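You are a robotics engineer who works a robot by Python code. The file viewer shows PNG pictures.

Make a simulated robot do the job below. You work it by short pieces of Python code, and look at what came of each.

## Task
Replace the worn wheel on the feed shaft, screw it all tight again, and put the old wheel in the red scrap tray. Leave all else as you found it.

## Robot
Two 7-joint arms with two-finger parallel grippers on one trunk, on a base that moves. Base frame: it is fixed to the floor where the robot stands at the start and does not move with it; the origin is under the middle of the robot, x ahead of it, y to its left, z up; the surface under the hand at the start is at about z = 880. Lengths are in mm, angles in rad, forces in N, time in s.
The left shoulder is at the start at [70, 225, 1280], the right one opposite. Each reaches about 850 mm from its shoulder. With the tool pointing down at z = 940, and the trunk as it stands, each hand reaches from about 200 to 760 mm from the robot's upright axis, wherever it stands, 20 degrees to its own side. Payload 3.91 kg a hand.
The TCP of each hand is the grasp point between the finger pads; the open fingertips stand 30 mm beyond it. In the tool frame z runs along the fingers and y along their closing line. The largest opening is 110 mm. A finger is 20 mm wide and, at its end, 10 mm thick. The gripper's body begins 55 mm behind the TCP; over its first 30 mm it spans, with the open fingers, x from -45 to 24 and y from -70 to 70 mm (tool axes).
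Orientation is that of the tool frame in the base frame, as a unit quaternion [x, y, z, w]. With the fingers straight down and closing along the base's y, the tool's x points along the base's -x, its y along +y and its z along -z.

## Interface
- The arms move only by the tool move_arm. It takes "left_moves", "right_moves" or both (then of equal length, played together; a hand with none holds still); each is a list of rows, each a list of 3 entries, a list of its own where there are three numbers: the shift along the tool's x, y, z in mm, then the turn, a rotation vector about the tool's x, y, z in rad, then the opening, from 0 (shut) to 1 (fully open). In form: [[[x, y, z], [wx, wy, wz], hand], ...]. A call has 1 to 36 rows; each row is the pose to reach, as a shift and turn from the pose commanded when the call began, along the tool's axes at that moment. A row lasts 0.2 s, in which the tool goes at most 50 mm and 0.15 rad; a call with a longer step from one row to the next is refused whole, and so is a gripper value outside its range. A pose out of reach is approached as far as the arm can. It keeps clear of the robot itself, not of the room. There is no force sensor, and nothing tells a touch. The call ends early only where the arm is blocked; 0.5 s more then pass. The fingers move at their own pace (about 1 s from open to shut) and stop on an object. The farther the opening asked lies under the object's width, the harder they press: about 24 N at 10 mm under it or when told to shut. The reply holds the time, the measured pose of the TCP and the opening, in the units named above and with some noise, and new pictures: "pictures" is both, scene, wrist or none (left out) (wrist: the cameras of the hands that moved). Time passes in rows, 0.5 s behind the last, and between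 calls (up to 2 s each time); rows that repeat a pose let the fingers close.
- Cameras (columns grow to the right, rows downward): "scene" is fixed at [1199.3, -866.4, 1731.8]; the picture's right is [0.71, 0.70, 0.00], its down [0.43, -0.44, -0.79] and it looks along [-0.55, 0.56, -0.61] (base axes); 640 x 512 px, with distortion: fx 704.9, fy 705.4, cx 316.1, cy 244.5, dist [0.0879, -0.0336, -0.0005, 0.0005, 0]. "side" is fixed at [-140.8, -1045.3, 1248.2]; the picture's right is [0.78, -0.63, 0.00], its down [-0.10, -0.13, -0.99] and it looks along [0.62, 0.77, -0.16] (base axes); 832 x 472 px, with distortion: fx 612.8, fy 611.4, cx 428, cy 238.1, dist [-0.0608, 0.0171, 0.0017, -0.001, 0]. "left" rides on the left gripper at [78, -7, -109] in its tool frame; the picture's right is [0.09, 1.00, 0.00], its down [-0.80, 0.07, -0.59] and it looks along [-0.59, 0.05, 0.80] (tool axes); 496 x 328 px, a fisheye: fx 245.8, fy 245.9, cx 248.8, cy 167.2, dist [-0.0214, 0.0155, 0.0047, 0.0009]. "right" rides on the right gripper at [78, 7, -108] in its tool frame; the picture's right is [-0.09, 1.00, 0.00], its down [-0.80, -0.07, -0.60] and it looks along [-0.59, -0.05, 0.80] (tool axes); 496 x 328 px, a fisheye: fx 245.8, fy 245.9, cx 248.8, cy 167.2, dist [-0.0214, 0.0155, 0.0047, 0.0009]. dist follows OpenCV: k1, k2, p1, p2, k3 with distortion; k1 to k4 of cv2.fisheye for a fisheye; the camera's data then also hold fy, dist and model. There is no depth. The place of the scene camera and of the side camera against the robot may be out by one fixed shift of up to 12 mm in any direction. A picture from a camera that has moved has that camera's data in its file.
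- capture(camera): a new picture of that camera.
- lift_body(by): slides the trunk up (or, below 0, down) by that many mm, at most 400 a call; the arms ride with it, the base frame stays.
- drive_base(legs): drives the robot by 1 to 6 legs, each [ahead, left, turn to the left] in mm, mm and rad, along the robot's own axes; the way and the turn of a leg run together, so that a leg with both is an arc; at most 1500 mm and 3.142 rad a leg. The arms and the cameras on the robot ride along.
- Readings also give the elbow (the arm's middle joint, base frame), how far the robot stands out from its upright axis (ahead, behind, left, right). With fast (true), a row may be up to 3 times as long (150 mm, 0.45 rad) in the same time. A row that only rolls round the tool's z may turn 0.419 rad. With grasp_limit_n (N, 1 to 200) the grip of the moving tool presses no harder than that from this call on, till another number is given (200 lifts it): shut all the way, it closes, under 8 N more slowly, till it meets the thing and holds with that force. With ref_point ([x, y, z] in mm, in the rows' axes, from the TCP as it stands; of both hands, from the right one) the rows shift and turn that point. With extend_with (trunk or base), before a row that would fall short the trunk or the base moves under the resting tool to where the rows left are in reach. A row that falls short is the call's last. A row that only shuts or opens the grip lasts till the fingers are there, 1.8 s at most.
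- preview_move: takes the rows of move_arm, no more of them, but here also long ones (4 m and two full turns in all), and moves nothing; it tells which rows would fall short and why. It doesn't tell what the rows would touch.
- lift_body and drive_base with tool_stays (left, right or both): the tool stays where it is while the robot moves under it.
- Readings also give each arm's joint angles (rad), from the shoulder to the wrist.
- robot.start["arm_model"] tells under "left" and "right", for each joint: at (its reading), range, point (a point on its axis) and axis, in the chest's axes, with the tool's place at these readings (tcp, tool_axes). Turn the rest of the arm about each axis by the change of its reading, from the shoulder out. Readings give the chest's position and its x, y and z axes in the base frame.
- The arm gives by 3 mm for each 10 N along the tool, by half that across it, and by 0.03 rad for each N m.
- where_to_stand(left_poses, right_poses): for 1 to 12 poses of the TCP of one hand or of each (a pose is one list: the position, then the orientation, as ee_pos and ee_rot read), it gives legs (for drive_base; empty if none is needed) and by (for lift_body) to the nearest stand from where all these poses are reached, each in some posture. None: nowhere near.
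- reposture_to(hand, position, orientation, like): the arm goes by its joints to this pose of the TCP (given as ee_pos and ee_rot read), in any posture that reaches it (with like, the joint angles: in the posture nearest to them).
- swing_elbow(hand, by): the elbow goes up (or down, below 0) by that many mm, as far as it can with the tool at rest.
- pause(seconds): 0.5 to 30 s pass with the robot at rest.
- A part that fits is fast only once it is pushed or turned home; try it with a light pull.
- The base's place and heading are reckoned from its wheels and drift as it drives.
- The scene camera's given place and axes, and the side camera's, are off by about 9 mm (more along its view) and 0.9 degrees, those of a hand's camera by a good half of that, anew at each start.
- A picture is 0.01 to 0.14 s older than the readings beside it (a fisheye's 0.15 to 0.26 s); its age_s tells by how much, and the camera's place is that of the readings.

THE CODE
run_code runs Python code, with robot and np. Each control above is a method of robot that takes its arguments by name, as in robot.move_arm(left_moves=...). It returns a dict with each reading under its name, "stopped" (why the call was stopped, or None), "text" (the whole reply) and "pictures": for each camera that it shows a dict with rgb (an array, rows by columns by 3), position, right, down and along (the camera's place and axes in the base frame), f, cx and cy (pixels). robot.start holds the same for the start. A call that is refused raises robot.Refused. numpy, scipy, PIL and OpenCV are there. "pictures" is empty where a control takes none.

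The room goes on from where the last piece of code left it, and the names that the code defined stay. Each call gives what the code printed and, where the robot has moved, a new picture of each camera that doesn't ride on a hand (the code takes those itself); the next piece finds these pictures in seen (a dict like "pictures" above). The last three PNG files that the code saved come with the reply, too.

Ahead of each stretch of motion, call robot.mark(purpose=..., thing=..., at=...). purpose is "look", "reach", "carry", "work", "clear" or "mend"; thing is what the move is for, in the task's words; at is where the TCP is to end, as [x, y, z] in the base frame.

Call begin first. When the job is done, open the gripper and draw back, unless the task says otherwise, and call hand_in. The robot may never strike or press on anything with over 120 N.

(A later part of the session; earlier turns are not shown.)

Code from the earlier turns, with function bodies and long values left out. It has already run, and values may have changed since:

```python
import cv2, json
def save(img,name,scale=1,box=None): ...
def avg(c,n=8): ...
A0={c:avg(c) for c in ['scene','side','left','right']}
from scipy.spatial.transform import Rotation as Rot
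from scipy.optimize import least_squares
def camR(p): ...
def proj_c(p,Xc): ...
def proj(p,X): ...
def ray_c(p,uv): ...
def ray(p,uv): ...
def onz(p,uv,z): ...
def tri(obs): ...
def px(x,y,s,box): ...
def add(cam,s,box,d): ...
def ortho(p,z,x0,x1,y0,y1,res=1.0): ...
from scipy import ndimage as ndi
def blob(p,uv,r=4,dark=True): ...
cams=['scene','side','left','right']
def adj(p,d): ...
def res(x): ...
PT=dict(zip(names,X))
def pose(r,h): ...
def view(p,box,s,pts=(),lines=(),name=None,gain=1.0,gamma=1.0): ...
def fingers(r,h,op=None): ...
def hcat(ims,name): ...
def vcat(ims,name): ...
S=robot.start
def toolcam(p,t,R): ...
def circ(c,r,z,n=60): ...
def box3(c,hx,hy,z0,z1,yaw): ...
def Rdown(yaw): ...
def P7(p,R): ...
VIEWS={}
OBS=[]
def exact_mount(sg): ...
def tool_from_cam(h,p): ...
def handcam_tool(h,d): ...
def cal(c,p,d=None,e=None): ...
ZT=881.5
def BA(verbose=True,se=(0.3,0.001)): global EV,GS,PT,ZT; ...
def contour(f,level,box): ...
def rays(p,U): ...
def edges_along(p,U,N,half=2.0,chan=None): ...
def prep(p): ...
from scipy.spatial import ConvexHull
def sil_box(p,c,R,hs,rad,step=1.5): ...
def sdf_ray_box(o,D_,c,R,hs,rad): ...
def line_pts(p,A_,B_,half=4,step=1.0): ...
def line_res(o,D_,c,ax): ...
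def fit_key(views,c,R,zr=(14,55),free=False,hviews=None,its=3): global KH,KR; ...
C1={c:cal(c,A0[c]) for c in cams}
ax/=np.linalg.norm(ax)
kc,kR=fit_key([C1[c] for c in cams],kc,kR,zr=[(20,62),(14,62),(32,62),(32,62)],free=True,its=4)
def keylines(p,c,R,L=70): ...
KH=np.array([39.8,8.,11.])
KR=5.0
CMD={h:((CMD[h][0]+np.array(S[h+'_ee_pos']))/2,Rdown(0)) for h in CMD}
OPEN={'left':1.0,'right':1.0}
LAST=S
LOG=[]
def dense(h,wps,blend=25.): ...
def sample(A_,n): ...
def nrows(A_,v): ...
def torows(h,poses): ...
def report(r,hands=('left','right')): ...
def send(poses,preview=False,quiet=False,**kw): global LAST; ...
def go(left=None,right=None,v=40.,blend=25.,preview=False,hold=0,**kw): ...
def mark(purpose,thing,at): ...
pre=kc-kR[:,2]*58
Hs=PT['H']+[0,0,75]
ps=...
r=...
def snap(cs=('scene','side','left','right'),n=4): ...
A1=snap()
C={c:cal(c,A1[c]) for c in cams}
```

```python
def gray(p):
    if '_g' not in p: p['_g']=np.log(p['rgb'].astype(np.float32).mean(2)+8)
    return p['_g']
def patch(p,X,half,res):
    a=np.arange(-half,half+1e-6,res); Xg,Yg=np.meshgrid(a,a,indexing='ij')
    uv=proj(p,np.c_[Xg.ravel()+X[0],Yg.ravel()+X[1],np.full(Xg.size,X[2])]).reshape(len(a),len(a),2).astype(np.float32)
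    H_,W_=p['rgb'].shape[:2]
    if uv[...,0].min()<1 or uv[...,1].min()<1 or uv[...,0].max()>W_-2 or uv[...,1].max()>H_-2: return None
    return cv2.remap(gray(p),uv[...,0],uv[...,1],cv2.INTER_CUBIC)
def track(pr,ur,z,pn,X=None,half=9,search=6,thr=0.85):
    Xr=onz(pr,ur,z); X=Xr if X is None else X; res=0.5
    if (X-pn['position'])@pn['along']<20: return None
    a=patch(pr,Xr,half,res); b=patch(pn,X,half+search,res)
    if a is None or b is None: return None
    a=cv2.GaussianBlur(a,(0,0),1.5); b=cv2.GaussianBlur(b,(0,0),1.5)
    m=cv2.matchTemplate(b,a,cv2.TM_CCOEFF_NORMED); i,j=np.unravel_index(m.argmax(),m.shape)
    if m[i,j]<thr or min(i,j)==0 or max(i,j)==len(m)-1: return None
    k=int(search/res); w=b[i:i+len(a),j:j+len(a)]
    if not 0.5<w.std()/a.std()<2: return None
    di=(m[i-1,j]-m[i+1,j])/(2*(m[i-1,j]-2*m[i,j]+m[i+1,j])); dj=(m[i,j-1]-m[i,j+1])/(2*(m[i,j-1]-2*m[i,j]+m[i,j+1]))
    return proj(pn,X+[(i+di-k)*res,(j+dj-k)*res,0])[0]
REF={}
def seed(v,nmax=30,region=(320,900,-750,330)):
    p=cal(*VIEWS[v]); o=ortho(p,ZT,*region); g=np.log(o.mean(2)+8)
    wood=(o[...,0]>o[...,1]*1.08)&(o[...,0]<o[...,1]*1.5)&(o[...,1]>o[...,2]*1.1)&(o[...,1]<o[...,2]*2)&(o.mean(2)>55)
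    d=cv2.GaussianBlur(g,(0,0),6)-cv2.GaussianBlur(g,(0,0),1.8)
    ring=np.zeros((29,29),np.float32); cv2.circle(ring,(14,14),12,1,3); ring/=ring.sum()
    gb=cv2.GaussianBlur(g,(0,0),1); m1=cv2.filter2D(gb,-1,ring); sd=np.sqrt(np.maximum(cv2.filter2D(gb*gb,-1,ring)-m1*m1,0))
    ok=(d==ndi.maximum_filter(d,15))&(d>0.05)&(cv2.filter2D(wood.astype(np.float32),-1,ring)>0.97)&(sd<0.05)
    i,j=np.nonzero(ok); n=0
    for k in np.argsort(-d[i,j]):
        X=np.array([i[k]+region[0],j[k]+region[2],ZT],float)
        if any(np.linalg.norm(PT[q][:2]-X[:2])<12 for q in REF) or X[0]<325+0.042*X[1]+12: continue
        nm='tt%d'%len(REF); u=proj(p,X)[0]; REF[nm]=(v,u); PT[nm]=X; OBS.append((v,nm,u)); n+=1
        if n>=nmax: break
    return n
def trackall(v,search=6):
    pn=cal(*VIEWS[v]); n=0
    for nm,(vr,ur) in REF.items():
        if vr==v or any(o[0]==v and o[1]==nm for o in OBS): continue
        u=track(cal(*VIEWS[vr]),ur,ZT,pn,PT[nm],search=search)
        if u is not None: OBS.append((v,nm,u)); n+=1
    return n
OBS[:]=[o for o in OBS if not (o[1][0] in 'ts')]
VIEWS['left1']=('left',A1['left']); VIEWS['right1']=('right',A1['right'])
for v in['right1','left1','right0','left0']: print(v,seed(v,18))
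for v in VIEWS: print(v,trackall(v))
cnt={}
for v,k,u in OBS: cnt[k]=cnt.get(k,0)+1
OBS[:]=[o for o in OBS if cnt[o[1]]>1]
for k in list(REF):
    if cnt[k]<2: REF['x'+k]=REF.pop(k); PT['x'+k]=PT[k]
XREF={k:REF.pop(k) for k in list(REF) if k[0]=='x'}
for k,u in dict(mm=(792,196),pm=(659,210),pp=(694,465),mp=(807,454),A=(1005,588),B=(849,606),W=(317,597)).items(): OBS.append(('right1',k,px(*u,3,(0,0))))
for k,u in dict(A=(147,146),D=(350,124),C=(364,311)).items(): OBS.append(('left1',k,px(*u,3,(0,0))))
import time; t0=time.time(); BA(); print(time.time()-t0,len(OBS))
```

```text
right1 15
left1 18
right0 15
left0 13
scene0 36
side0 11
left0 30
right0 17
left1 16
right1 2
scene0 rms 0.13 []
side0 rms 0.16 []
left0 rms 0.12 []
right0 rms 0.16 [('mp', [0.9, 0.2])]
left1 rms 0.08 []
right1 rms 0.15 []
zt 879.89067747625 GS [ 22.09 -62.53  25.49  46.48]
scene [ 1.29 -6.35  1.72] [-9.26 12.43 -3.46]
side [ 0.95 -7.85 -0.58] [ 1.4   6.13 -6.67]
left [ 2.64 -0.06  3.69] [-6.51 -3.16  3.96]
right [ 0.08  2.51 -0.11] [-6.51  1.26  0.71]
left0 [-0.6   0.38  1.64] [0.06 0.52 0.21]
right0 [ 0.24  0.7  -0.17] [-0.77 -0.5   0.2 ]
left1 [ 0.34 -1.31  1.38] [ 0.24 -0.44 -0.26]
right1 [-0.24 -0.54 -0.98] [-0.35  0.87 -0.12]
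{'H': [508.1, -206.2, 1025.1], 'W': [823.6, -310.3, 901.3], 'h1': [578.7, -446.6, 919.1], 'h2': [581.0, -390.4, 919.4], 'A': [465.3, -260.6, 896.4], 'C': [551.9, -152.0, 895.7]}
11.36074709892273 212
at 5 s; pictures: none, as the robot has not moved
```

```python
BA(se=(0.8,0.0015))
def vcam(v): return cal(*VIEWS[v],e=EV.get(v))
def vtool(v):
    t,R=tool_from_cam(*VIEWS[v]); e=EV[v]; return t+e[:3],Rot.from_rotvec(e[3:]).as_matrix()@R
for v,rd in(('left0',S),('right0',S),('left1',r),('right1',r)):
    h=v[:-1]; t,R=vtool(v); t2,R2=pose(rd,h); print(v,'BA-reading',t-t2,Rot.from_matrix(R@R2.T).as_rotvec()*1000)
vs=[vcam(v) for v in['scene0','side0','left0','right0','right1']]
kc,kR=fit_key(vs,kc+[0,1,0],kR,zr=[(20,62),(14,62),(32,62),(32,62),None],its=3)
t,R=vtool('right1'); print('key in tool',R.T@(kc-t),Rot.from_matrix(R.T@kR).as_rotvec()*1000)
def fing(t,R,op):
    o=op/2; L=[]
    for sg in(-1,1):
        c=np.array([[10,o,30],[10,o+10,30],[-10,o+10,30],[-10,o,30],[10,o,30]])*[1,sg,1]; L.append(c@R.T+t)
        for sx in(-10,10): L.append(np.linspace([sx,o*sg,30],[sx,o*sg,-30],8)@R.T+t)
    return L
F=fing(t,R,44.1); cs,cd,cr=cal('scene',A1['scene']),cal('side',A1['side']),vcam('right1')
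hcat([view(cs,(195,285,265,380),8,lines=F+keylines(cs,kc,kR)),view(cd,(515,250,585,345),8,lines=F+keylines(cd,kc,kR)),view(cr,(180,55,310,190),5.6,lines=F+keylines(cr,kc,kR),gamma=0.7)],'a.png')
```

```text
scene0 rms 0.12 []
side0 rms 0.16 []
left0 rms 0.11 []
right0 rms 0.15 [('mp', [0.8, 0.2])]
left1 rms 0.07 []
right1 rms 0.15 []
zt 880.1407961418645 GS [ 22.87 -62.94  25.04  45.67]
scene [ 0.07 -6.97  1.36] [-9.34 11.27 -3.51]
side [ 1.26 -7.06 -0.81] [ 1.19  5.77 -6.69]
left [2.37 0.08 4.05] [-6.63 -2.98  4.28]
right [-0.07  2.4   0.29] [-6.09  0.51  1.28]
left0 [-0.67  0.16  2.48] [0.37 0.28 0.03]
right0 [0.15 1.2  0.  ] [-0.43 -0.22  0.22]
left1 [ 0.41 -1.62  2.2 ] [ 0.8  -0.36 -0.39]
right1 [-0.55 -0.75 -0.72] [-0.09  0.82 -0.18]
{'H': [508.2, -206.3, 1025.3], 'W': [823.5, -310.4, 901.6], 'h1': [578.7, -446.5, 919.3], 'h2': [581.0, -390.3, 919.6], 'A': [465.5, -260.5, 896.6], 'C': [552.1, -152.1, 896.0]}
left0 BA-reading [-1.91  0.21  1.19] [ 0.38 -1.15 -2.66]
right0 BA-reading [1.41 0.37 0.8 ] [ 0.41 -0.96  1.96]
left1 BA-reading [ 1.17 -1.57  1.16] [ 0.08  1.06 -0.54]
right1 BA-reading [-1.04 -0.1  -1.06] [ 2.61 -1.55  0.14]
key c [ 580.67 -442.79  990.66] axis [-0.0188, -0.0358, -0.9992] xdir [-0.0401, -0.9985, 0.0366] [39.8  8.  11. ] 5.0 [(86, -0.31, 0.39), (19, -0.83, 0.83), (56, -1.39, 1.56), (29, -0.32, 0.44), (49, -1.24, 1.36), (10, -0.01, 0.12), (87, -1.5, 1.5), (11, -0.8, 0.8), (156, -0.99, 0.99)]
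shank width mm [4.85, 4.44, 4.46, 3.92]
key in tool [ 0.14 -1.5  60.39] [ 6.18  7.66 -5.94]
at 5 s; pictures: a.png
```

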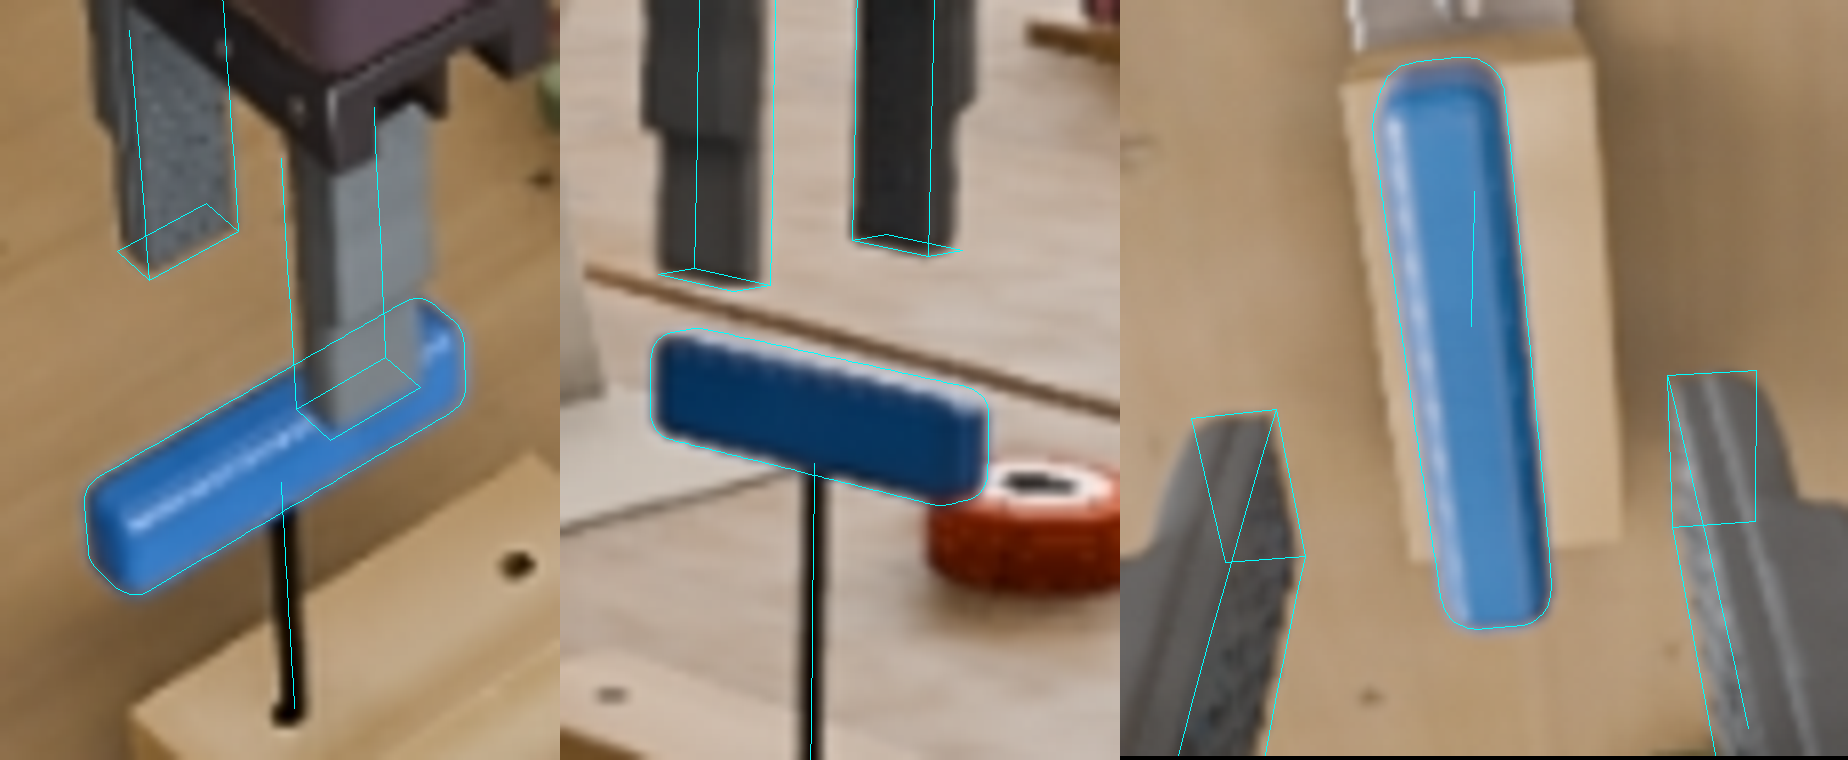

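```python
def corr(h,act,des):
    """commanded pose that should bring actual pose act to des"""
    dR=des[1]@act[1].T
    return CMD[h][0]+des[0]-act[0], dR@CMD[h][1]
p_,R_=corr('right',(t,R),(kc+kR[:,2]*28,kR))
r=go(right=[(p_,R_,0.27)],v=25)
A2=snap()
t2,R2=tool_from_cam('right',A2['right']); print('cam-based',t2,t2-CMD['right'][0],Rot.from_matrix(R2@CMD['right'][1].T).as_rotvec()*1000, 'des',kc+kR[:,2]*28)
F=fing(kc+kR[:,2]*28,kR,r['right_opening']); cs,cd,cr=cal('scene',A2['scene']),cal('side',A2['side']),cal('right',A2['right'])
hcat([view(cs,(195,295,265,390),8,lines=F+keylines(cs,kc,kR)),view(cd,(515,270,585,365),8,lines=F+keylines(cd,kc,kR))],'a.png')
view(cr,(0,0,496,328),3,lines=F+keylines(cr,kc,kR),gamma=0.7,pts=[PT[k] for k in PT if k[0]!='x'],name='b.png')
```

```text
t: 6.8
left_ee_pos: [517.1, 11.5, 1067.0]
left_ee_rot: [0.0, 1.0, 0.003, 0.001]
left_opening: 83.0
left_joint angles: [2.054, 0.108, -2.086, 1.452, -1.173, 0.522, 2.896]
left_elbow: [338.1, 237.4, 1409.3]
right_ee_pos: [578.2, -442.1, 965.3]
right_ee_rot: [-0.695, 0.719, -0.011, -0.021]
right_opening: 29.3
right_joint angles: [-1.14, 2.55, 0.339, 1.154, -0.785, 0.653, 0.646]
right_elbow: [306.2, -390.1, 1367.3]
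right hand out of reach, approached as far as the arm can: row 7 (row 7: joint 1, 2 at its end (1 is at the shoulder); short by 5.0 mm and 0.0 rad)
right joints allow a turn about the tool's z of: [2.269, -3.665]
trunk travel left (down, up): [-775.0, 165.0]
robot x, y, heading: [-1.4, 0.4, 0.001]
stands out: [637.0, 265.0, 310.0, 539.0]
chest position: [5.8, -1.5, 1278.3]
chest axes: [[1.0, 0.0, -0.0049], [0.0, 1.0, 0.0016], [0.0049, -0.0016, 1.0]]
t 6.8 stopped None
  right pos [ 578.2 -442.1  965.3] -cmd [-3.13  2.74  4.59] rot-cmd mrad [-3.09 -3.07  1.65] open 29.3 q [-1.14  2.55  0.34  1.15 -0.79  0.65  0.65]
cam-based [ 578.8  -441.08  966.02] [-2.53  3.76  5.31] [-2.52 -2.71 -1.55] des [ 580.14 -443.79  962.68]
at 7 s; pictures: scene, side, a.png, b.png
```

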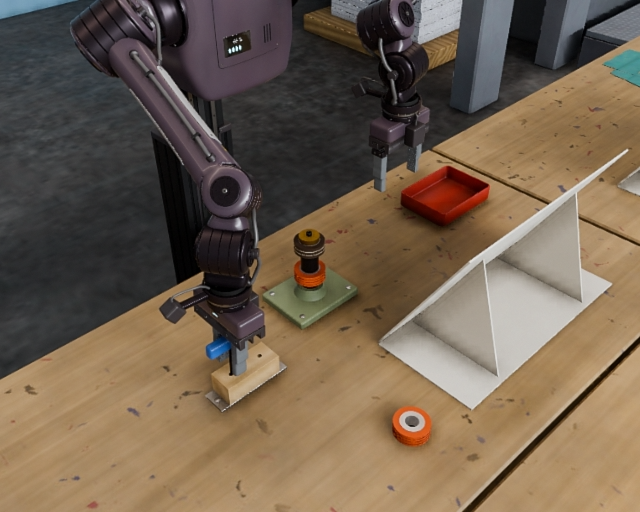

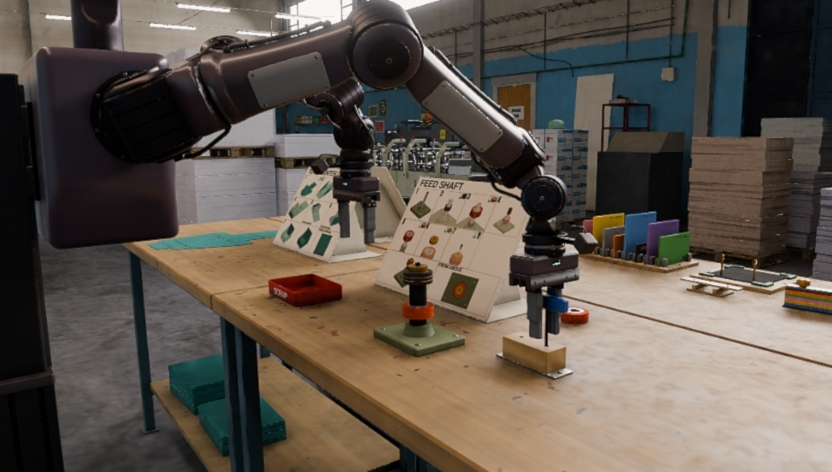

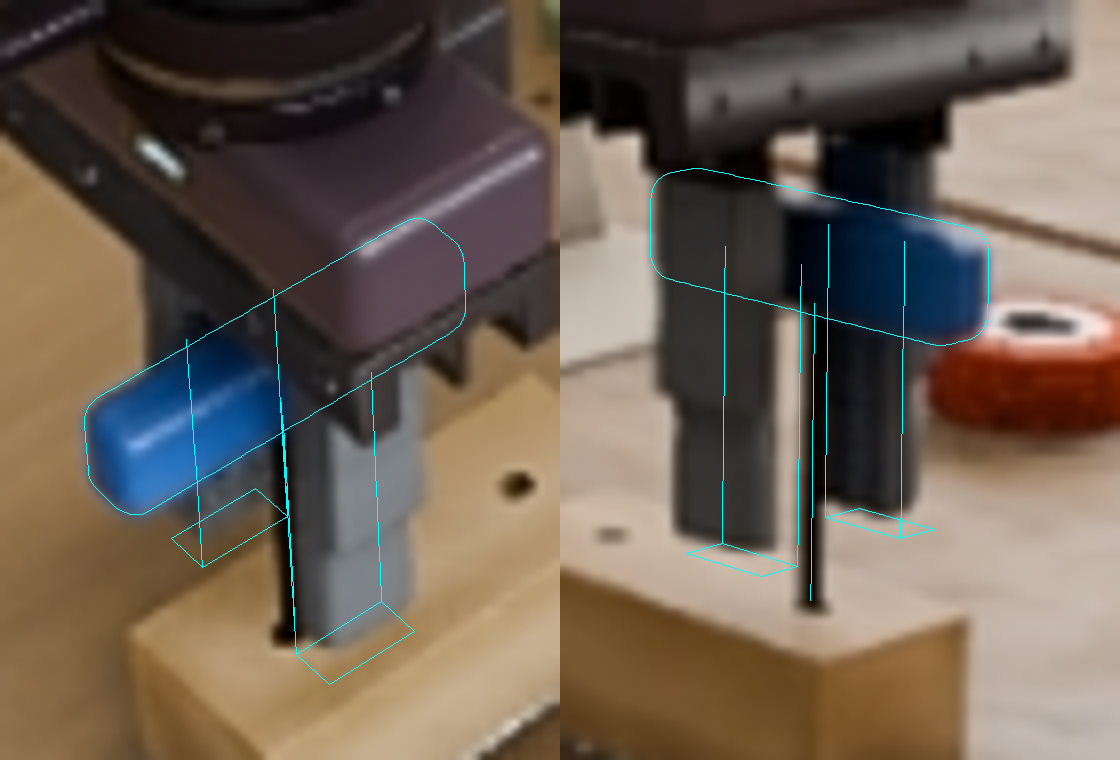

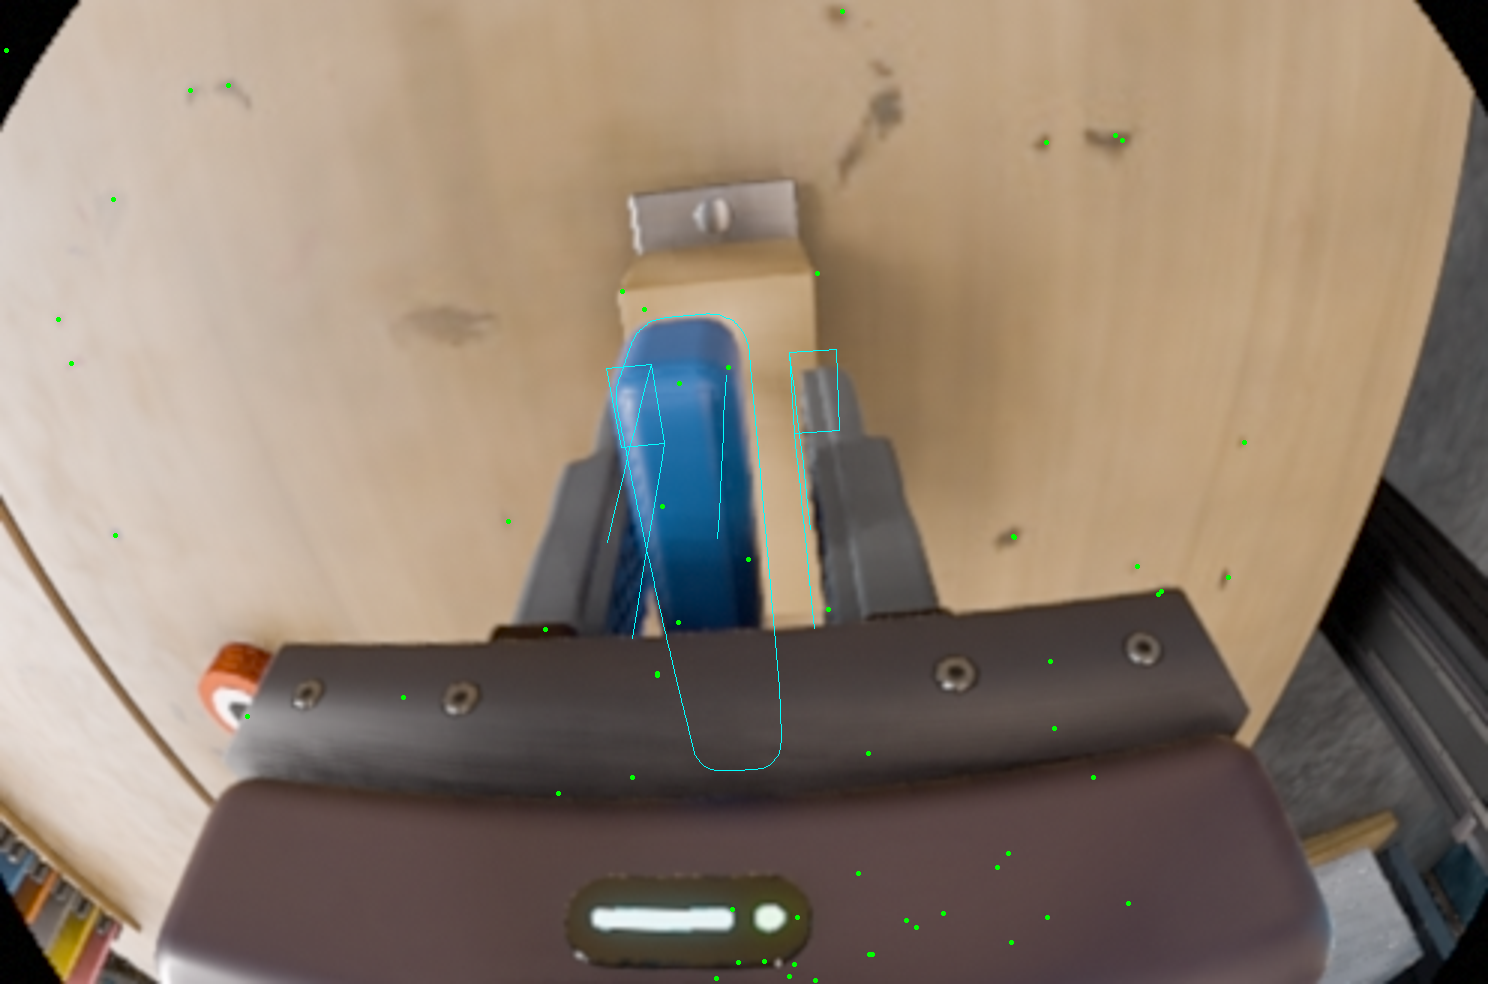

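```python
AM=robot.start['arm_model']
def fk(h,q,chest=(np.array([5.5,-2,1279.]),Rot.from_rotvec([-0.0016,0.0046,0]).as_matrix()),dz=0,pts=False):
    m=AM[h]; R=np.eye(3); t=np.zeros(3); J=[]
    for i in range(7):
        a=np.array(m['axis'][i]); a=a/np.linalg.norm(a); p=np.array(m['point'][i]); J.append(R@p+t)
        Ri=Rot.from_rotvec(a*(q[i]-m['at'][i])).as_matrix(); t=t+R@(p-Ri@p); R=R@Ri
    c,Rc=chest; c=c+[0,0,dz]
    out=(c+Rc@(R@np.array(m['tcp'])+t),Rc@R@np.array(m['tool_axes']).T)
    return out+(np.array(J)@Rc.T+c,) if pts else out
for h in('left','right'):
    t_,R_=fk(h,r[h+'_joint angles']); print(h,t_,r[h+'_ee_pos'],Rot.from_matrix(R_@pose(r,h)[1].T).as_rotvec()*1000)
def ik(h,p,R,q0,dz=0,ez=None):
    rg=np.array(AM[h]['range']).copy(); lo,hi=rg[:,0]+0.03,rg[:,1]-0.03; lo[6],hi[6]=-9,9
    def f(q):
        t,Rq,J=fk(h,q,dz=dz,pts=True)
        return np.r_[t-p,Rot.from_matrix(Rq@R.T).as_rotvec()*300,(0 if ez is None else (J[3,2]-dz-ez)*0.03),(q-q0)*0.02]
    s=least_squares(f,np.clip(q0,lo+1e-3,hi-1e-3),bounds=(lo,hi),max_nfev=60); t,Rq,J=fk(h,s.x,dz=dz,pts=True)
    return s.x,np.linalg.norm(s.fun[:6]),J[3]
def lean(yaw,az,a):  # tool tilted by a so that fingers point toward azimuth az
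    return Rot.from_rotvec(np.array([np.sin(az),-np.cos(az),0])*a).as_matrix()@Rdown(yaw)
q0=np.array(r['right_joint angles'])
tests={'key':(kc+kR[:,2]*28,kR),'screw':(np.array([508,-206,1100]),Rdown(0)),'cap':(np.array([508,-206,1040]),Rdown(0)),'hole2':(np.array([581,-390,950]),Rdown(0))}
for dz in(0,-80,-160):
    for nm,(p,R) in tests.items():
        for ez in(1500,1380,1300,1220):
            q,e,E=ik('right',p,R,q0,dz,ez); print(dz,nm,ez,'err %.1f'%e,q,E.round())
```

```text
left [ 513.74   12.84 1069.34] [517.1, 11.5, 1067.0] [-7.1  -4.41  0.26]
right [ 574.18 -440.92  970.46] [578.2, -442.1, 965.3] [-5.53 -3.52 -1.12]
0 key 1500 err 12.1 [-1.12  2.54  0.31  1.18 -0.72  0.65  0.68] [ 304. -390. 1372.]
0 key 1380 err 12.1 [-1.12  2.54  0.31  1.18 -0.72  0.65  0.68] [ 304. -390. 1372.]
0 key 1300 err 12.1 [-1.12  2.54  0.31  1.18 -0.72  0.65  0.68] [ 304. -390. 1372.]
0 key 1220 err 12.1 [-1.12  2.54  0.31  1.18 -0.72  0.65  0.68] [ 304. -390. 1372.]
0 screw 1500 err 0.1 [-0.92  2.54  0.91  1.7  -1.25  0.49  2.57] [ 281. -382. 1426.]
0 screw 1380 err 0.0 [-1.08  2.47  1.15  1.66 -1.44  0.37  2.5 ] [ 292. -397. 1389.]
0 screw 1300 err 0.1 [-1.08  2.47  1.15  1.66 -1.44  0.37  2.5 ] [ 292. -397. 1388.]
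0 screw 1220 err 0.2 [-1.08  2.47  1.15  1.66 -1.44  0.37  2.5 ] [ 292. -397. 1388.]
0 cap 1500 err 0.2 [-1.03  2.54  0.88  1.71 -1.15  0.39  2.6 ] [ 296. -382. 1401.]
0 cap 1380 err 0.0 [-1.12  2.49  1.01  1.69 -1.25  0.32  2.56] [ 299. -392. 1380.]
0 cap 1300 err 0.0 [-1.12  2.49  1.01  1.68 -1.26  0.32  2.55] [ 299. -393. 1379.]
0 cap 1220 err 0.0 [-1.12  2.49  1.01  1.68 -1.26  0.32  2.55] [ 299. -393. 1379.]
0 hole2 1500 err 14.4 [-1.12  2.54  0.39  1.29 -0.71  0.57  2.3 ] [ 305. -389. 1373.]
0 hole2 1380 err 14.4 [-1.12  2.54  0.39  1.29 -0.71  0.57  2.3 ] [ 305. -389. 1373.]
0 hole2 1300 err 14.4 [-1.12  2.54  0.39  1.29 -0.71  0.57  2.3 ] [ 305. -389. 1373.]
0 hole2 1220 err 14.4 [-1.12  2.54  0.39  1.29 -0.71  0.57  2.3 ] [ 305. -389. 1373.]
-80 key 1500 err 0.2 [-1.04  2.54  0.42  1.1  -1.03  0.72  0.48] [ 297. -388. 1311.]
-80 key 1380 err 0.0 [-1.09  2.5   0.53  1.06 -1.13  0.66  0.4 ] [ 297. -395. 1300.]
-80 key 1300 err 0.0 [-1.12  2.48  0.62  1.03 -1.2   0.61  0.35] [ 297. -399. 1292.]
-80 key 1220 err 0.1 [-1.12  2.48  0.62  1.03 -1.2   0.61  0.35] [ 297. -399. 1292.]
-80 screw 1500 err 4.7 [-0.82  2.54  1.01  1.63 -1.44  0.59  2.47] [ 265. -381. 1368.]
-80 screw 1380 err 4.7 [-0.82  2.54  1.01  1.63 -1.44  0.59  2.47] [ 265. -381. 1368.]
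-80 screw 1300 err 4.7 [-0.82  2.54  1.01  1.63 -1.44  0.59  2.47] [ 265. -381. 1368.]
-80 screw 1220 err 4.7 [-0.82  2.54  1.01  1.63 -1.44  0.59  2.47] [ 265. -381. 1368.]
-80 cap 1500 err 0.1 [-0.89  2.54  0.94  1.68 -1.3   0.52  2.54] [ 277. -381. 1352.]
-80 cap 1380 err 0.0 [-1.01  2.49  1.11  1.65 -1.44  0.43  2.5 ] [ 286. -392. 1325.]
-80 cap 1300 err 0.1 [-1.01  2.49  1.11  1.65 -1.44  0.43  2.5 ] [ 286. -393. 1325.]
-80 cap 1220 err 0.2 [-1.01  2.49  1.11  1.65 -1.44  0.43  2.5 ] [ 286. -393. 1325.]
-80 hole2 1500 err 0.2 [-1.04  2.54  0.49  1.22 -0.98  0.65  2.15] [ 296. -387. 1314.]
-80 hole2 1380 err 0.0 [-1.09  2.49  0.62  1.19 -1.1   0.59  2.07] [ 296. -396. 1300.]
-80 hole2 1300 err 0.0 [-1.12  2.47  0.7   1.17 -1.16  0.54  2.03] [ 296. -401. 1292.]
-80 hole2 1220 err 0.1 [-1.12  2.47  0.7   1.17 -1.16  0.54  2.03] [ 296. -401. 1292.]
-160 key 1500 err 0.3 [-1.    2.54  0.59  0.95 -1.37  0.7   0.22] [ 292. -385. 1244.]
-160 key 1380 err 0.0 [-1.03  2.52  0.68  0.92 -1.44  0.64  0.17] [ 294. -389. 1235.]
-160 key 1300 err 0.1 [-1.03  2.52  0.68  0.92 -1.44  0.64  0.17] [ 294. -389. 1235.]
-160 key 1220 err 0.1 [-1.03  2.52  0.68  0.92 -1.44  0.64  0.17] [ 294. -389. 1235.]
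-160 screw 1500 err 31.2 [-0.61  2.54  0.92  1.64 -1.44  0.74  2.43] [ 226. -381. 1324.]
-160 screw 1380 err 31.2 [-0.61  2.54  0.92  1.64 -1.44  0.74  2.43] [ 226. -381. 1324.]
-160 screw 1300 err 31.2 [-0.61  2.54  0.92  1.64 -1.44  0.74  2.43] [ 226. -381. 1324.]
-160 screw 1220 err 31.2 [-0.61  2.54  0.93  1.64 -1.44  0.74  2.43] [ 226. -381. 1324.]
-160 cap 1500 err 10.6 [-0.76  2.54  0.98  1.64 -1.44  0.63  2.46] [ 255. -381. 1298.]
-160 cap 1380 err 10.6 [-0.76  2.54  0.98  1.64 -1.44  0.63  2.46] [ 255. -381. 1298.]
-160 cap 1300 err 10.6 [-0.76  2.54  0.98  1.64 -1.44  0.63  2.46] [ 255. -381. 1298.]
-160 cap 1220 err 10.6 [-0.76  2.54  0.98  1.64 -1.44  0.63  2.46] [ 255. -381. 1298.]
-160 hole2 1500 err 0.2 [-0.94  2.54  0.59  1.16 -1.24  0.7   1.99] [ 285. -385. 1256.]
-160 hole2 1380 err 0.0 [-1.06  2.46  0.86  1.07 -1.44  0.52  1.86] [ 289. -400. 1228.]
-160 hole2 1300 err 0.1 [-1.06  2.46  0.86  1.07 -1.44  0.52  1.86] [ 289. -400. 1228.]
-160 hole2 1220 err 0.1 [-1.06  2.46  0.86  1.07 -1.44  0.52  1.86] [ 289. -400. 1228.]
at 7 s; pictures: none, as the robot has not moved
```

```python
rng=np.random.default_rng(0)
def ikm(h,p,R,q0,dz=0):
    """IK that maximises the margin to the joint ends; returns q, err, margin"""
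    rg=np.array(AM[h]['range']); best=None
    for mg in(0.25,0.15,0.08,0.03,0.0):
        lo,hi=rg[:,0]+mg+1e-3,rg[:,1]-mg-1e-3; lo[6],hi[6]=-9,9
        def f(q):
            t,Rq=fk(h,q,dz=dz); return np.r_[t-p,Rot.from_matrix(Rq@R.T).as_rotvec()*300,(q-q0)*0.02]
        s=least_squares(f,np.clip(q0,lo+1e-3,hi-1e-3),bounds=(lo,hi),max_nfev=30); e=np.linalg.norm(s.fun[:6])
        if e<0.5: break
    return s.x,e,mg
qd=np.array([2.0,0.6,-2.2,1.5,-1.1,0.5,1.5])
tests['screwhi']=(np.array([508,-206,1120]),Rdown(0))
for dz in(0,-40,-100):
    for nm,(p,R) in tests.items():
        for fam,qq in(('cur',q0),('dual',qd)):
            q,e,mg=ikm('right',p,R,qq,dz); print(dz,nm,fam,'err %.1f'%e,mg,q)
for dz in(-40,-100,-160,-220):
    for a in(35,45,55):
        R=lean(0,-0.2,np.deg2rad(a)); p=np.array([823.5,-310.4,893])-R[:,2]*15
        for fam,qq in(('dual',np.array([1.6,0.2,-1.6,0.5,-0.5,0.,1.5])),):
            q,e,mg=ikm('right',p,R,qq,dz); print(dz,'wheel lean',a,fam,'err %.1f'%e,mg,q)
```

```text
0 key cur err 4.9 0.0 [-1.15  2.56  0.3   1.14 -0.71  0.69  0.69]
0 key dual err 0.0 0.25 [ 1.76  0.71 -2.28  0.93 -1.2   0.43  0.29]
0 screw cur err 0.0 0.08 [-1.03  2.48  1.08  1.67 -1.38  0.4   2.52]
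0 screw dual err 0.0 0.25 [ 2.26  0.58 -2.29  1.71 -1.2   0.52  2.59]
0 cap cur err 0.0 0.03 [-1.07  2.52  0.93  1.7  -1.19  0.36  2.58]
0 cap dual err 0.0 0.25 [ 2.1   0.61 -2.24  1.7  -1.16  0.37  2.59]
0 hole2 cur err 6.6 0.0 [-1.15  2.56  0.38  1.24 -0.71  0.6   2.3 ]
0 hole2 dual err 0.0 0.25 [ 1.77  0.7  -2.26  1.08 -1.13  0.39  1.98]
0 screwhi cur err 0.0 0.03 [-0.92  2.52  0.98  1.68 -1.34  0.49  2.53]
0 screwhi dual err 0.0 0.25 [ 2.31  0.57 -2.3   1.7  -1.22  0.56  2.58]
-40 key cur err 0.0 0.03 [-1.12  2.53  0.41  1.09 -0.93  0.69  0.54]
-40 key dual err 0.0 0.15 [ 1.85  0.71 -2.3   0.96 -1.26  0.45  0.28]
-40 screw cur err 0.0 0.03 [-0.91  2.52  1.02  1.65 -1.4   0.51  2.5 ]
-40 screw dual err 0.0 0.15 [ 2.36  0.55 -2.31  1.69 -1.23  0.61  2.56]
-40 cap cur err 0.0 0.08 [-1.06  2.48  1.06  1.68 -1.34  0.37  2.53]
-40 cap dual err 0.0 0.25 [ 2.2   0.6  -2.27  1.71 -1.19  0.47  2.59]
-40 hole2 cur err 0.1 0.03 [-1.12  2.53  0.49  1.21 -0.9   0.61  2.18]
-40 hole2 dual err 0.0 0.25 [ 1.86  0.71 -2.28  1.11 -1.2   0.42  1.97]
-40 screwhi cur err 0.0 0.03 [-0.87  2.53  1.02  1.63 -1.43  0.55  2.48]
-40 screwhi dual err 0.0 0.15 [ 2.4   0.54 -2.31  1.67 -1.26  0.66  2.54]
-100 key cur err 0.0 0.03 [-1.02  2.53  0.45  1.08 -1.1   0.73  0.43]
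-100 key dual err 0.0 0.08 [ 1.99  0.69 -2.36  0.96 -1.36  0.52  0.24]
-100 screw cur err 3.4 0.0 [-0.78  2.56  0.99  1.6  -1.47  0.64  2.44]
-100 screw dual err 0.0 0.15 [ 2.49  0.49 -2.35  1.62 -1.29  0.76  2.5 ]
-100 cap cur err 0.0 0.03 [-0.91  2.52  1.02  1.65 -1.4   0.51  2.5 ]
-100 cap dual err 0.0 0.15 [ 2.36  0.55 -2.31  1.69 -1.23  0.61  2.56]
-100 hole2 cur err 0.0 0.08 [-1.07  2.48  0.67  1.17 -1.17  0.58  2.02]
-100 hole2 dual err 0.0 0.15 [ 2.    0.7  -2.33  1.13 -1.28  0.5   1.95]
-100 screwhi cur err 9.8 0.0 [-0.72  2.56  0.97  1.6  -1.47  0.68  2.43]
-100 screwhi dual err 0.0 0.15 [ 2.54  0.45 -2.38  1.6  -1.29  0.83  2.47]
-40 wheel lean 35 dual err 10.8 0.0 [ 1.39  0.09 -2.56  0.14 -0.48  0.47  2.37]
-40 wheel lean 45 dual err 0.0 0.25 [ 1.34  0.29 -1.69  0.39 -0.54 -0.16  1.67]
-40 wheel lean 55 dual err 0.0 0.25 [ 1.28  0.44 -1.7   0.67 -0.31 -0.35  1.67]
-100 wheel lean 35 dual err 1.1 0.0 [ 1.49  0.09 -2.56  0.15 -0.57  0.54  2.32]
-100 wheel lean 45 dual err 0.0 0.25 [ 1.45  0.4  -1.67  0.59 -0.66 -0.24  1.71]
-100 wheel lean 55 dual err 0.0 0.25 [ 1.4   0.53 -1.7   0.84 -0.43 -0.4   1.72]
-160 wheel lean 35 dual err 0.4 0.15 [ 1.61  0.1  -2.41  0.19 -0.75  0.5   2.13]
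-160 wheel lean 45 dual err 0.0 0.25 [ 1.57  0.43 -1.72  0.67 -0.77 -0.22  1.77]
-160 wheel lean 55 dual err 0.0 0.25 [ 1.51  0.57 -1.7   0.92 -0.55 -0.41  1.77]
-220 wheel lean 35 dual err 0.4 0.08 [ 1.71  0.09 -2.48  0.19 -0.8   0.59  2.14]
-220 wheel lean 45 dual err 0.0 0.25 [ 1.7   0.43 -1.78  0.68 -0.86 -0.16  1.83]
-220 wheel lean 55 dual err 0.0 0.25 [ 1.63  0.59 -1.69  0.95 -0.67 -0.39  1.8 ]
at 7 s; pictures: none, as the robot has not moved
```

```python
r=robot.lift_body(by=-35,tool_stays='both'); print(r['text']); LAST=r; DZ=-35
A3=snap()
t3,R3=tool_from_cam('right',A3['right']); print('cam-based',t3,t3-CMD['right'][0],Rot.from_matrix(R3@CMD['right'][1].T).as_rotvec()*1000)
def locate(c,p,search=6,extra=(),verbose=True):
    """pose of a hand view from bench spots, prior from the readings"""
    e=np.zeros(6)
    for it in range(2):
        pn=cal(c,p,e=e); X=[];U=[]
        for nm,(vr,ur) in REF.items():
            u=track(vcam(vr),ur,ZT,pn,PT[nm],search=search if it==0 else 3)
            if u is not None: X.append(PT[nm]); U.append(u)
        for nm,u in extra: X.append(PT[nm]); U.append(u)
        X=np.array(X);U=np.array(U)
        s=least_squares(lambda e:np.r_[(proj(cal(c,p,e=e),X)-U).ravel()/0.2,e[:3]/1.5,e[3:]/0.003],e,loss='soft_l1',x_scale=[1,1,1,.003,.003,.003]); e=s.x
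    t,R=tool_from_cam(c,p); t=t+e[:3]; R=Rot.from_rotvec(e[3:]).as_matrix()@R
    if verbose: print('locate',c,len(X),'pts rms %.2f'%(np.sqrt((s.fun[:-6]**2).mean())*0.2),'e',e[:3],e[3:]*1000,'tool',t)
    return cal(c,p,e=e),t,R
VIEWS['right2']=('right',A2['right']); VIEWS['right3']=('right',A3['right']); print(trackall('right2'),trackall('right3'))
BA(se=(0.8,0.0015))
t,R=vtool('right3'); print('tool',t,'key in tool',R.T@(kc-t),Rot.from_matrix(R.T@kR).as_rotvec()*1000)
F=fing(t,R,r['right_opening']); cs,cd,cr=cal('scene',A3['scene']),cal('side',A3['side']),vcam('right3')
hcat([view(cs,(195,295,265,390),8,lines=F+keylines(cs,kc,kR)),view(cd,(515,270,585,365),8,lines=F+keylines(cd,kc,kR)),view(cr,(180,80,310,215),5.6,lines=F+keylines(cr,kc,kR),gamma=0.7)],'a.png')
```

```text
t: 8.1
left_ee_pos: [518.0, 11.4, 1066.2]
left_ee_rot: [0.0, 1.0, 0.003, 0.001]
left_opening: 83.0
left_joint angles: [2.11, 0.112, -2.061, 1.442, -1.225, 0.578, 2.868]
left_elbow: [331.1, 241.9, 1392.9]
right_ee_pos: [578.2, -442.6, 965.2]
right_ee_rot: [-0.694, 0.719, -0.01, -0.021]
right_opening: 29.3
right_joint angles: [-1.059, 2.548, 0.33, 1.178, -0.843, 0.686, 0.614]
right_elbow: [296.7, -387.7, 1351.9]
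trunk travel left (down, up): [-740.0, 200.0]
robot x, y, heading: [-1.4, 0.4, 0.001]
stands out: [637.0, 265.0, 312.0, 540.0]
chest position: [6.5, -1.9, 1247.3]
chest axes: [[1.0, 0.0, -0.0049], [0.0, 1.0, 0.0016], [0.0049, -0.0016, 1.0]]
cam-based [ 578.94 -440.83  965.38] [-2.39  4.01  4.67] [-0.35 -3.02 -0.26]
11 11
scene0 rms 0.12 []
side0 rms 0.16 []
left0 rms 0.11 []
right0 rms 0.15 []
left1 rms 0.07 []
right1 rms 0.15 []
right2 rms 0.06 []
right3 rms 0.07 []
zt 879.7088497354588 GS [ 22.46 -62.9   25.37  46.27]
scene [ 0.97 -6.71  1.66] [-9.22 11.72 -3.09]
side [ 1.17 -7.69 -0.79] [ 1.31  6.16 -6.6 ]
left [ 2.7  -0.06  3.56] [-6.97 -3.28  3.7 ]
right [ 0.25  2.5  -0.27] [-6.09  0.58  0.8 ]
left0 [-0.56  0.49  1.88] [0.32 0.26 0.08]
right0 [ 0.53  1.2  -0.62] [-0.6  -0.27  0.19]
left1 [ 0.56 -1.18  1.48] [ 0.66 -0.34 -0.33]
right1 [-0.17 -0.35 -1.54] [ 0.08  0.76 -0.19]
right2 [-0.67 -0.01  0.53] [-0.06  0.29  0.46]
right3 [-0.65 -1.55  1.35] [-0.16 -0.51 -0.09]
{'H': [508.3, -206.0, 1025.0], 'W': [823.8, -310.0, 901.2], 'h1': [579.0, -446.4, 918.9], 'h2': [581.3, -390.1, 919.2], 'A': [465.5, -260.3, 896.2], 'C': [552.2, -151.8, 895.6]}
tool [ 578.29 -442.38  966.73] key in tool [  1.35  -2.09 -23.92] [-4.51 -6.37  4.37]
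at 8 s; pictures: scene, side, a.png
```

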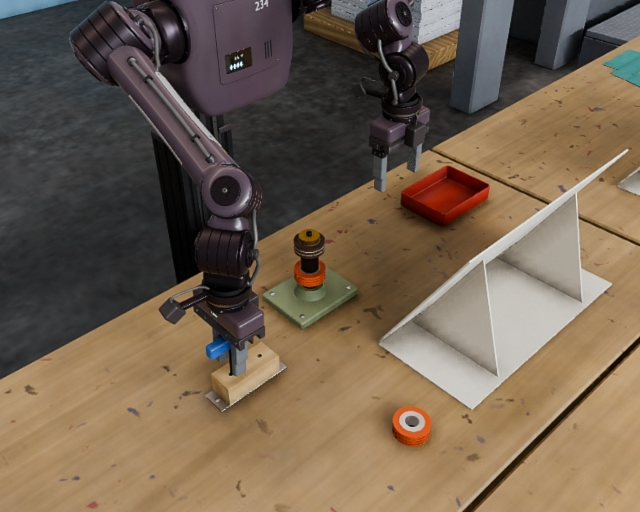

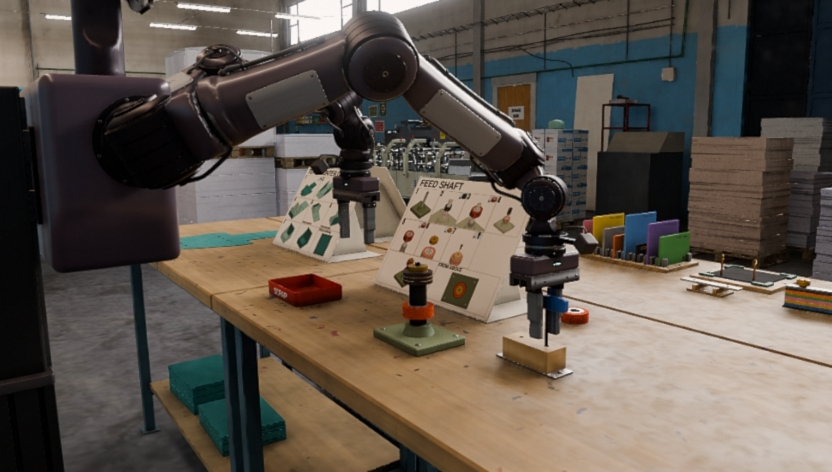

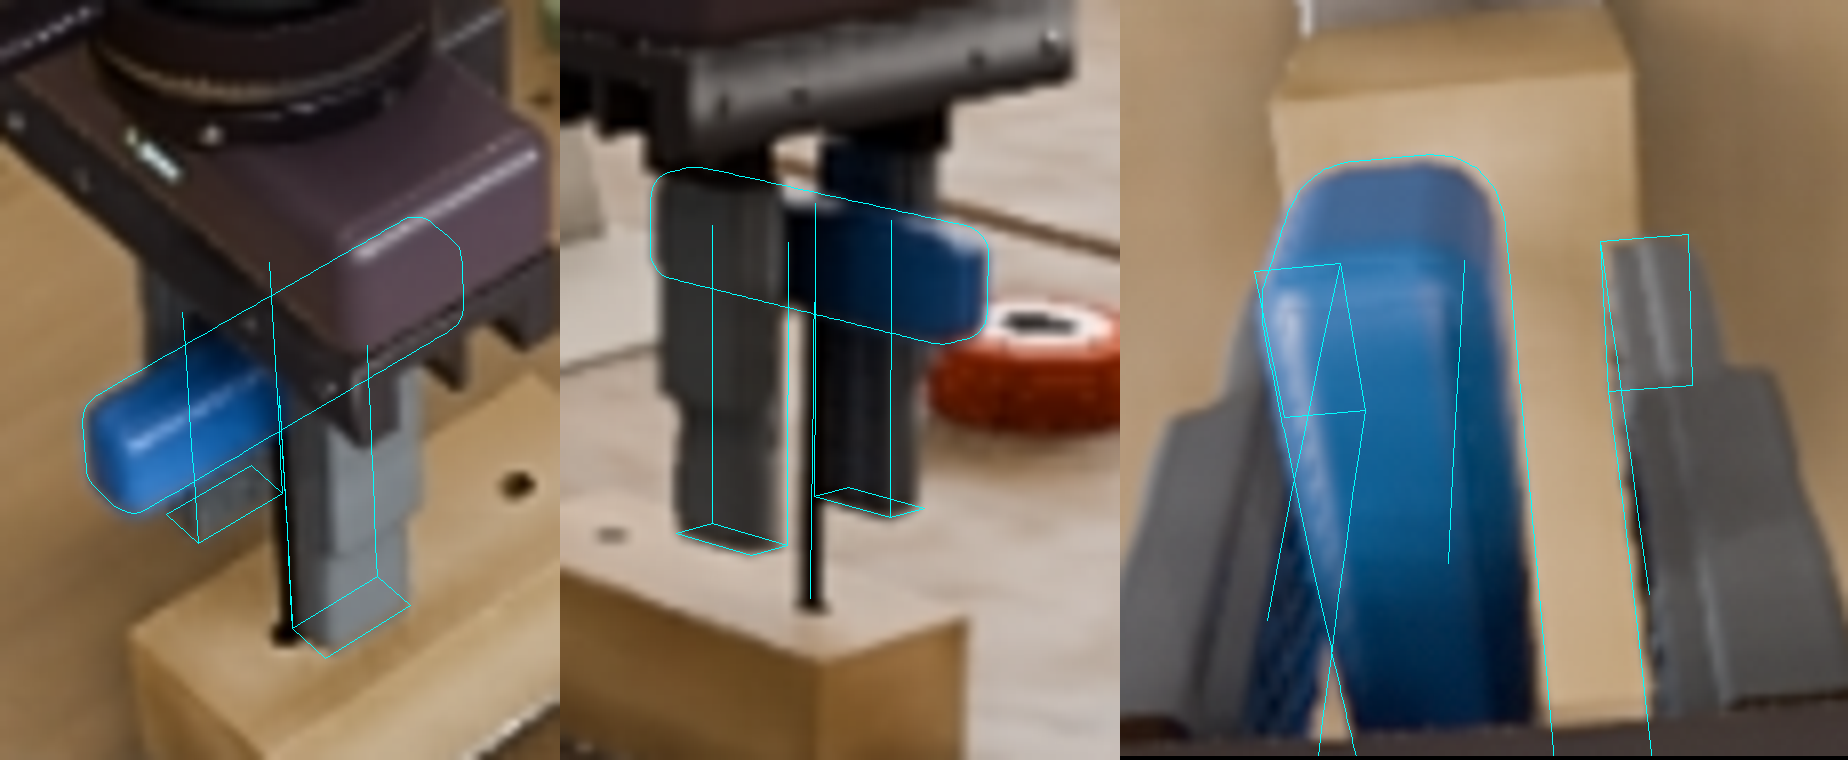

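```python
vs=[vcam(v) for v in['scene0','side0','left0','right0','right1','right3']]
kc,kR=fit_key(vs,kc,kR,zr=[(20,62),(14,62),(32,62),(32,62),None,None],its=3,free=True)
t,R=vtool('right3'); print('tool',t,'key in tool',R.T@(kc-t),Rot.from_matrix(R.T@kR).as_rotvec()*1000)
view(cr,(180,80,310,215),7,lines=F+keylines(cr,kc,kR),gamma=0.7,name='a.png')
```

```text
key c [ 581.   -442.7   990.67] axis [-0.0228, -0.0334, -0.9992] xdir [-0.036, -0.9988, 0.0342] [39.45  7.75 10.8 ] 4.935632908082981 [(84, 0.32, 0.39), (19, -0.56, 0.57), (58, -0.27, 0.67), (29, 0.02, 0.31), (50, -0.39, 0.65), (10, -0.19, 0.19), (86, -0.7, 0.75), (11, -0.48, 0.68), (155, -0.08, 0.5), (134, 0.1, 0.67)]
shank width mm [4.82, 4.44, 4.44, 3.91]
tool [ 578.29 -442.38  966.73] key in tool [  1.25  -2.41 -23.94] [-8.56 -8.7   0.25]
at 8 s; pictures: a.png
```

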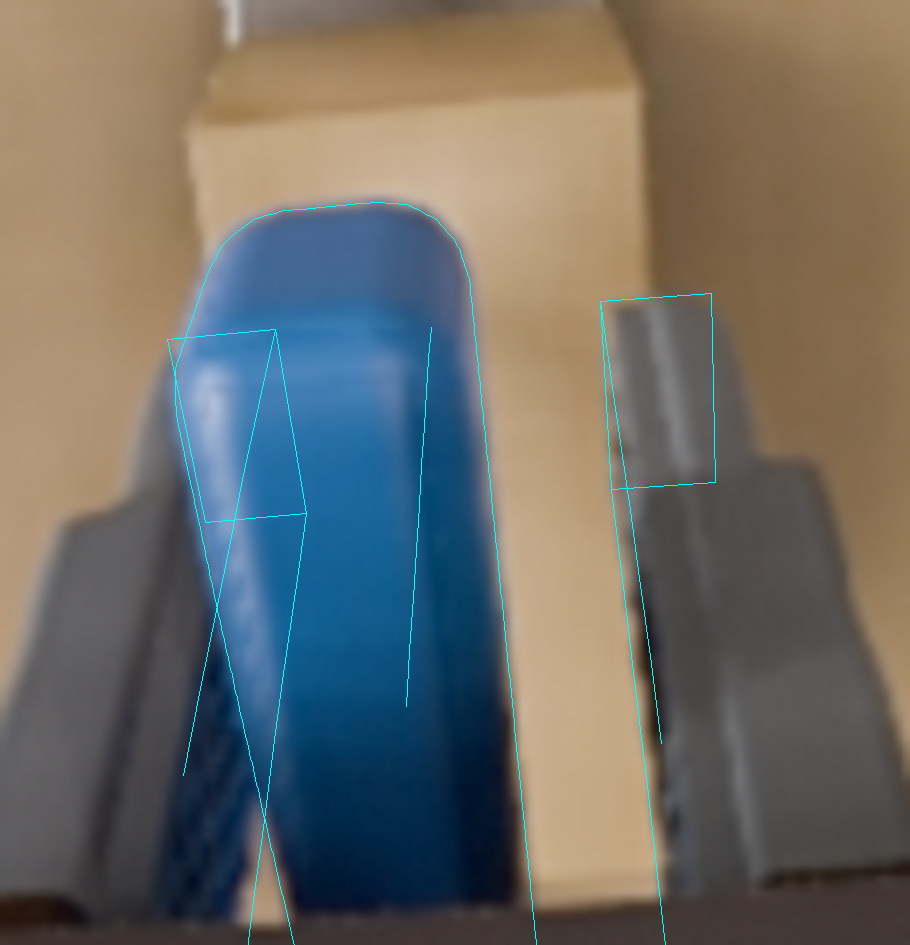

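```python
CMD['right']=(t,R); CMD['left']=pose(r,'left')
des=(kc+kR[:,2]*28,kR)
r=send({'right':[((t+des[0])/2,kR,0.24),(des[0],kR,0.21)]})
print('des',des[0])
if np.linalg.norm(np.array(r['right_ee_pos'])-des[0])<2.0:
    r=send({'right':[(des[0],kR,0.0)]})
A4=snap()
cr,t,R=locate('right',A4['right'])
cs,cd=cal('scene',A4['scene']),cal('side',A4['side']); F=fing(t,R,r['right_opening'])
hcat([view(cs,(195,295,265,390),8,lines=F+keylines(cs,kc,kR)),view(cd,(515,270,585,365),8,lines=F+keylines(cd,kc,kR)),view(cr,(180,80,310,215),5.6,lines=F+keylines(cr,kc,kR),gamma=0.7)],'a.png')
```

```text
t 8.8 stopped None
  right pos [ 580.8 -444.3  962.1] -cmd [ 0.44 -0.66 -0.59] rot-cmd mrad [ 1.28 -0.94  2.47] open 23.5 q [-1.08  2.56  0.33  1.15 -0.84  0.71  0.61]
des [ 580.36 -443.64  962.69]
t 9.6 stopped None
  right pos [ 581.1 -443.9  961.9] -cmd [ 0.74 -0.26 -0.79] rot-cmd mrad [-0.15  0.5   1.03] open 15.3 q [-1.08  2.56  0.33  1.15 -0.84  0.71  0.61]
locate right 11 pts rms 0.09 e [-1.31 -0.64  0.56] [ 2.23  1.56 -0.51] tool [ 580.89 -442.97  962.75]
at 10 s; pictures: scene, side, a.png
```

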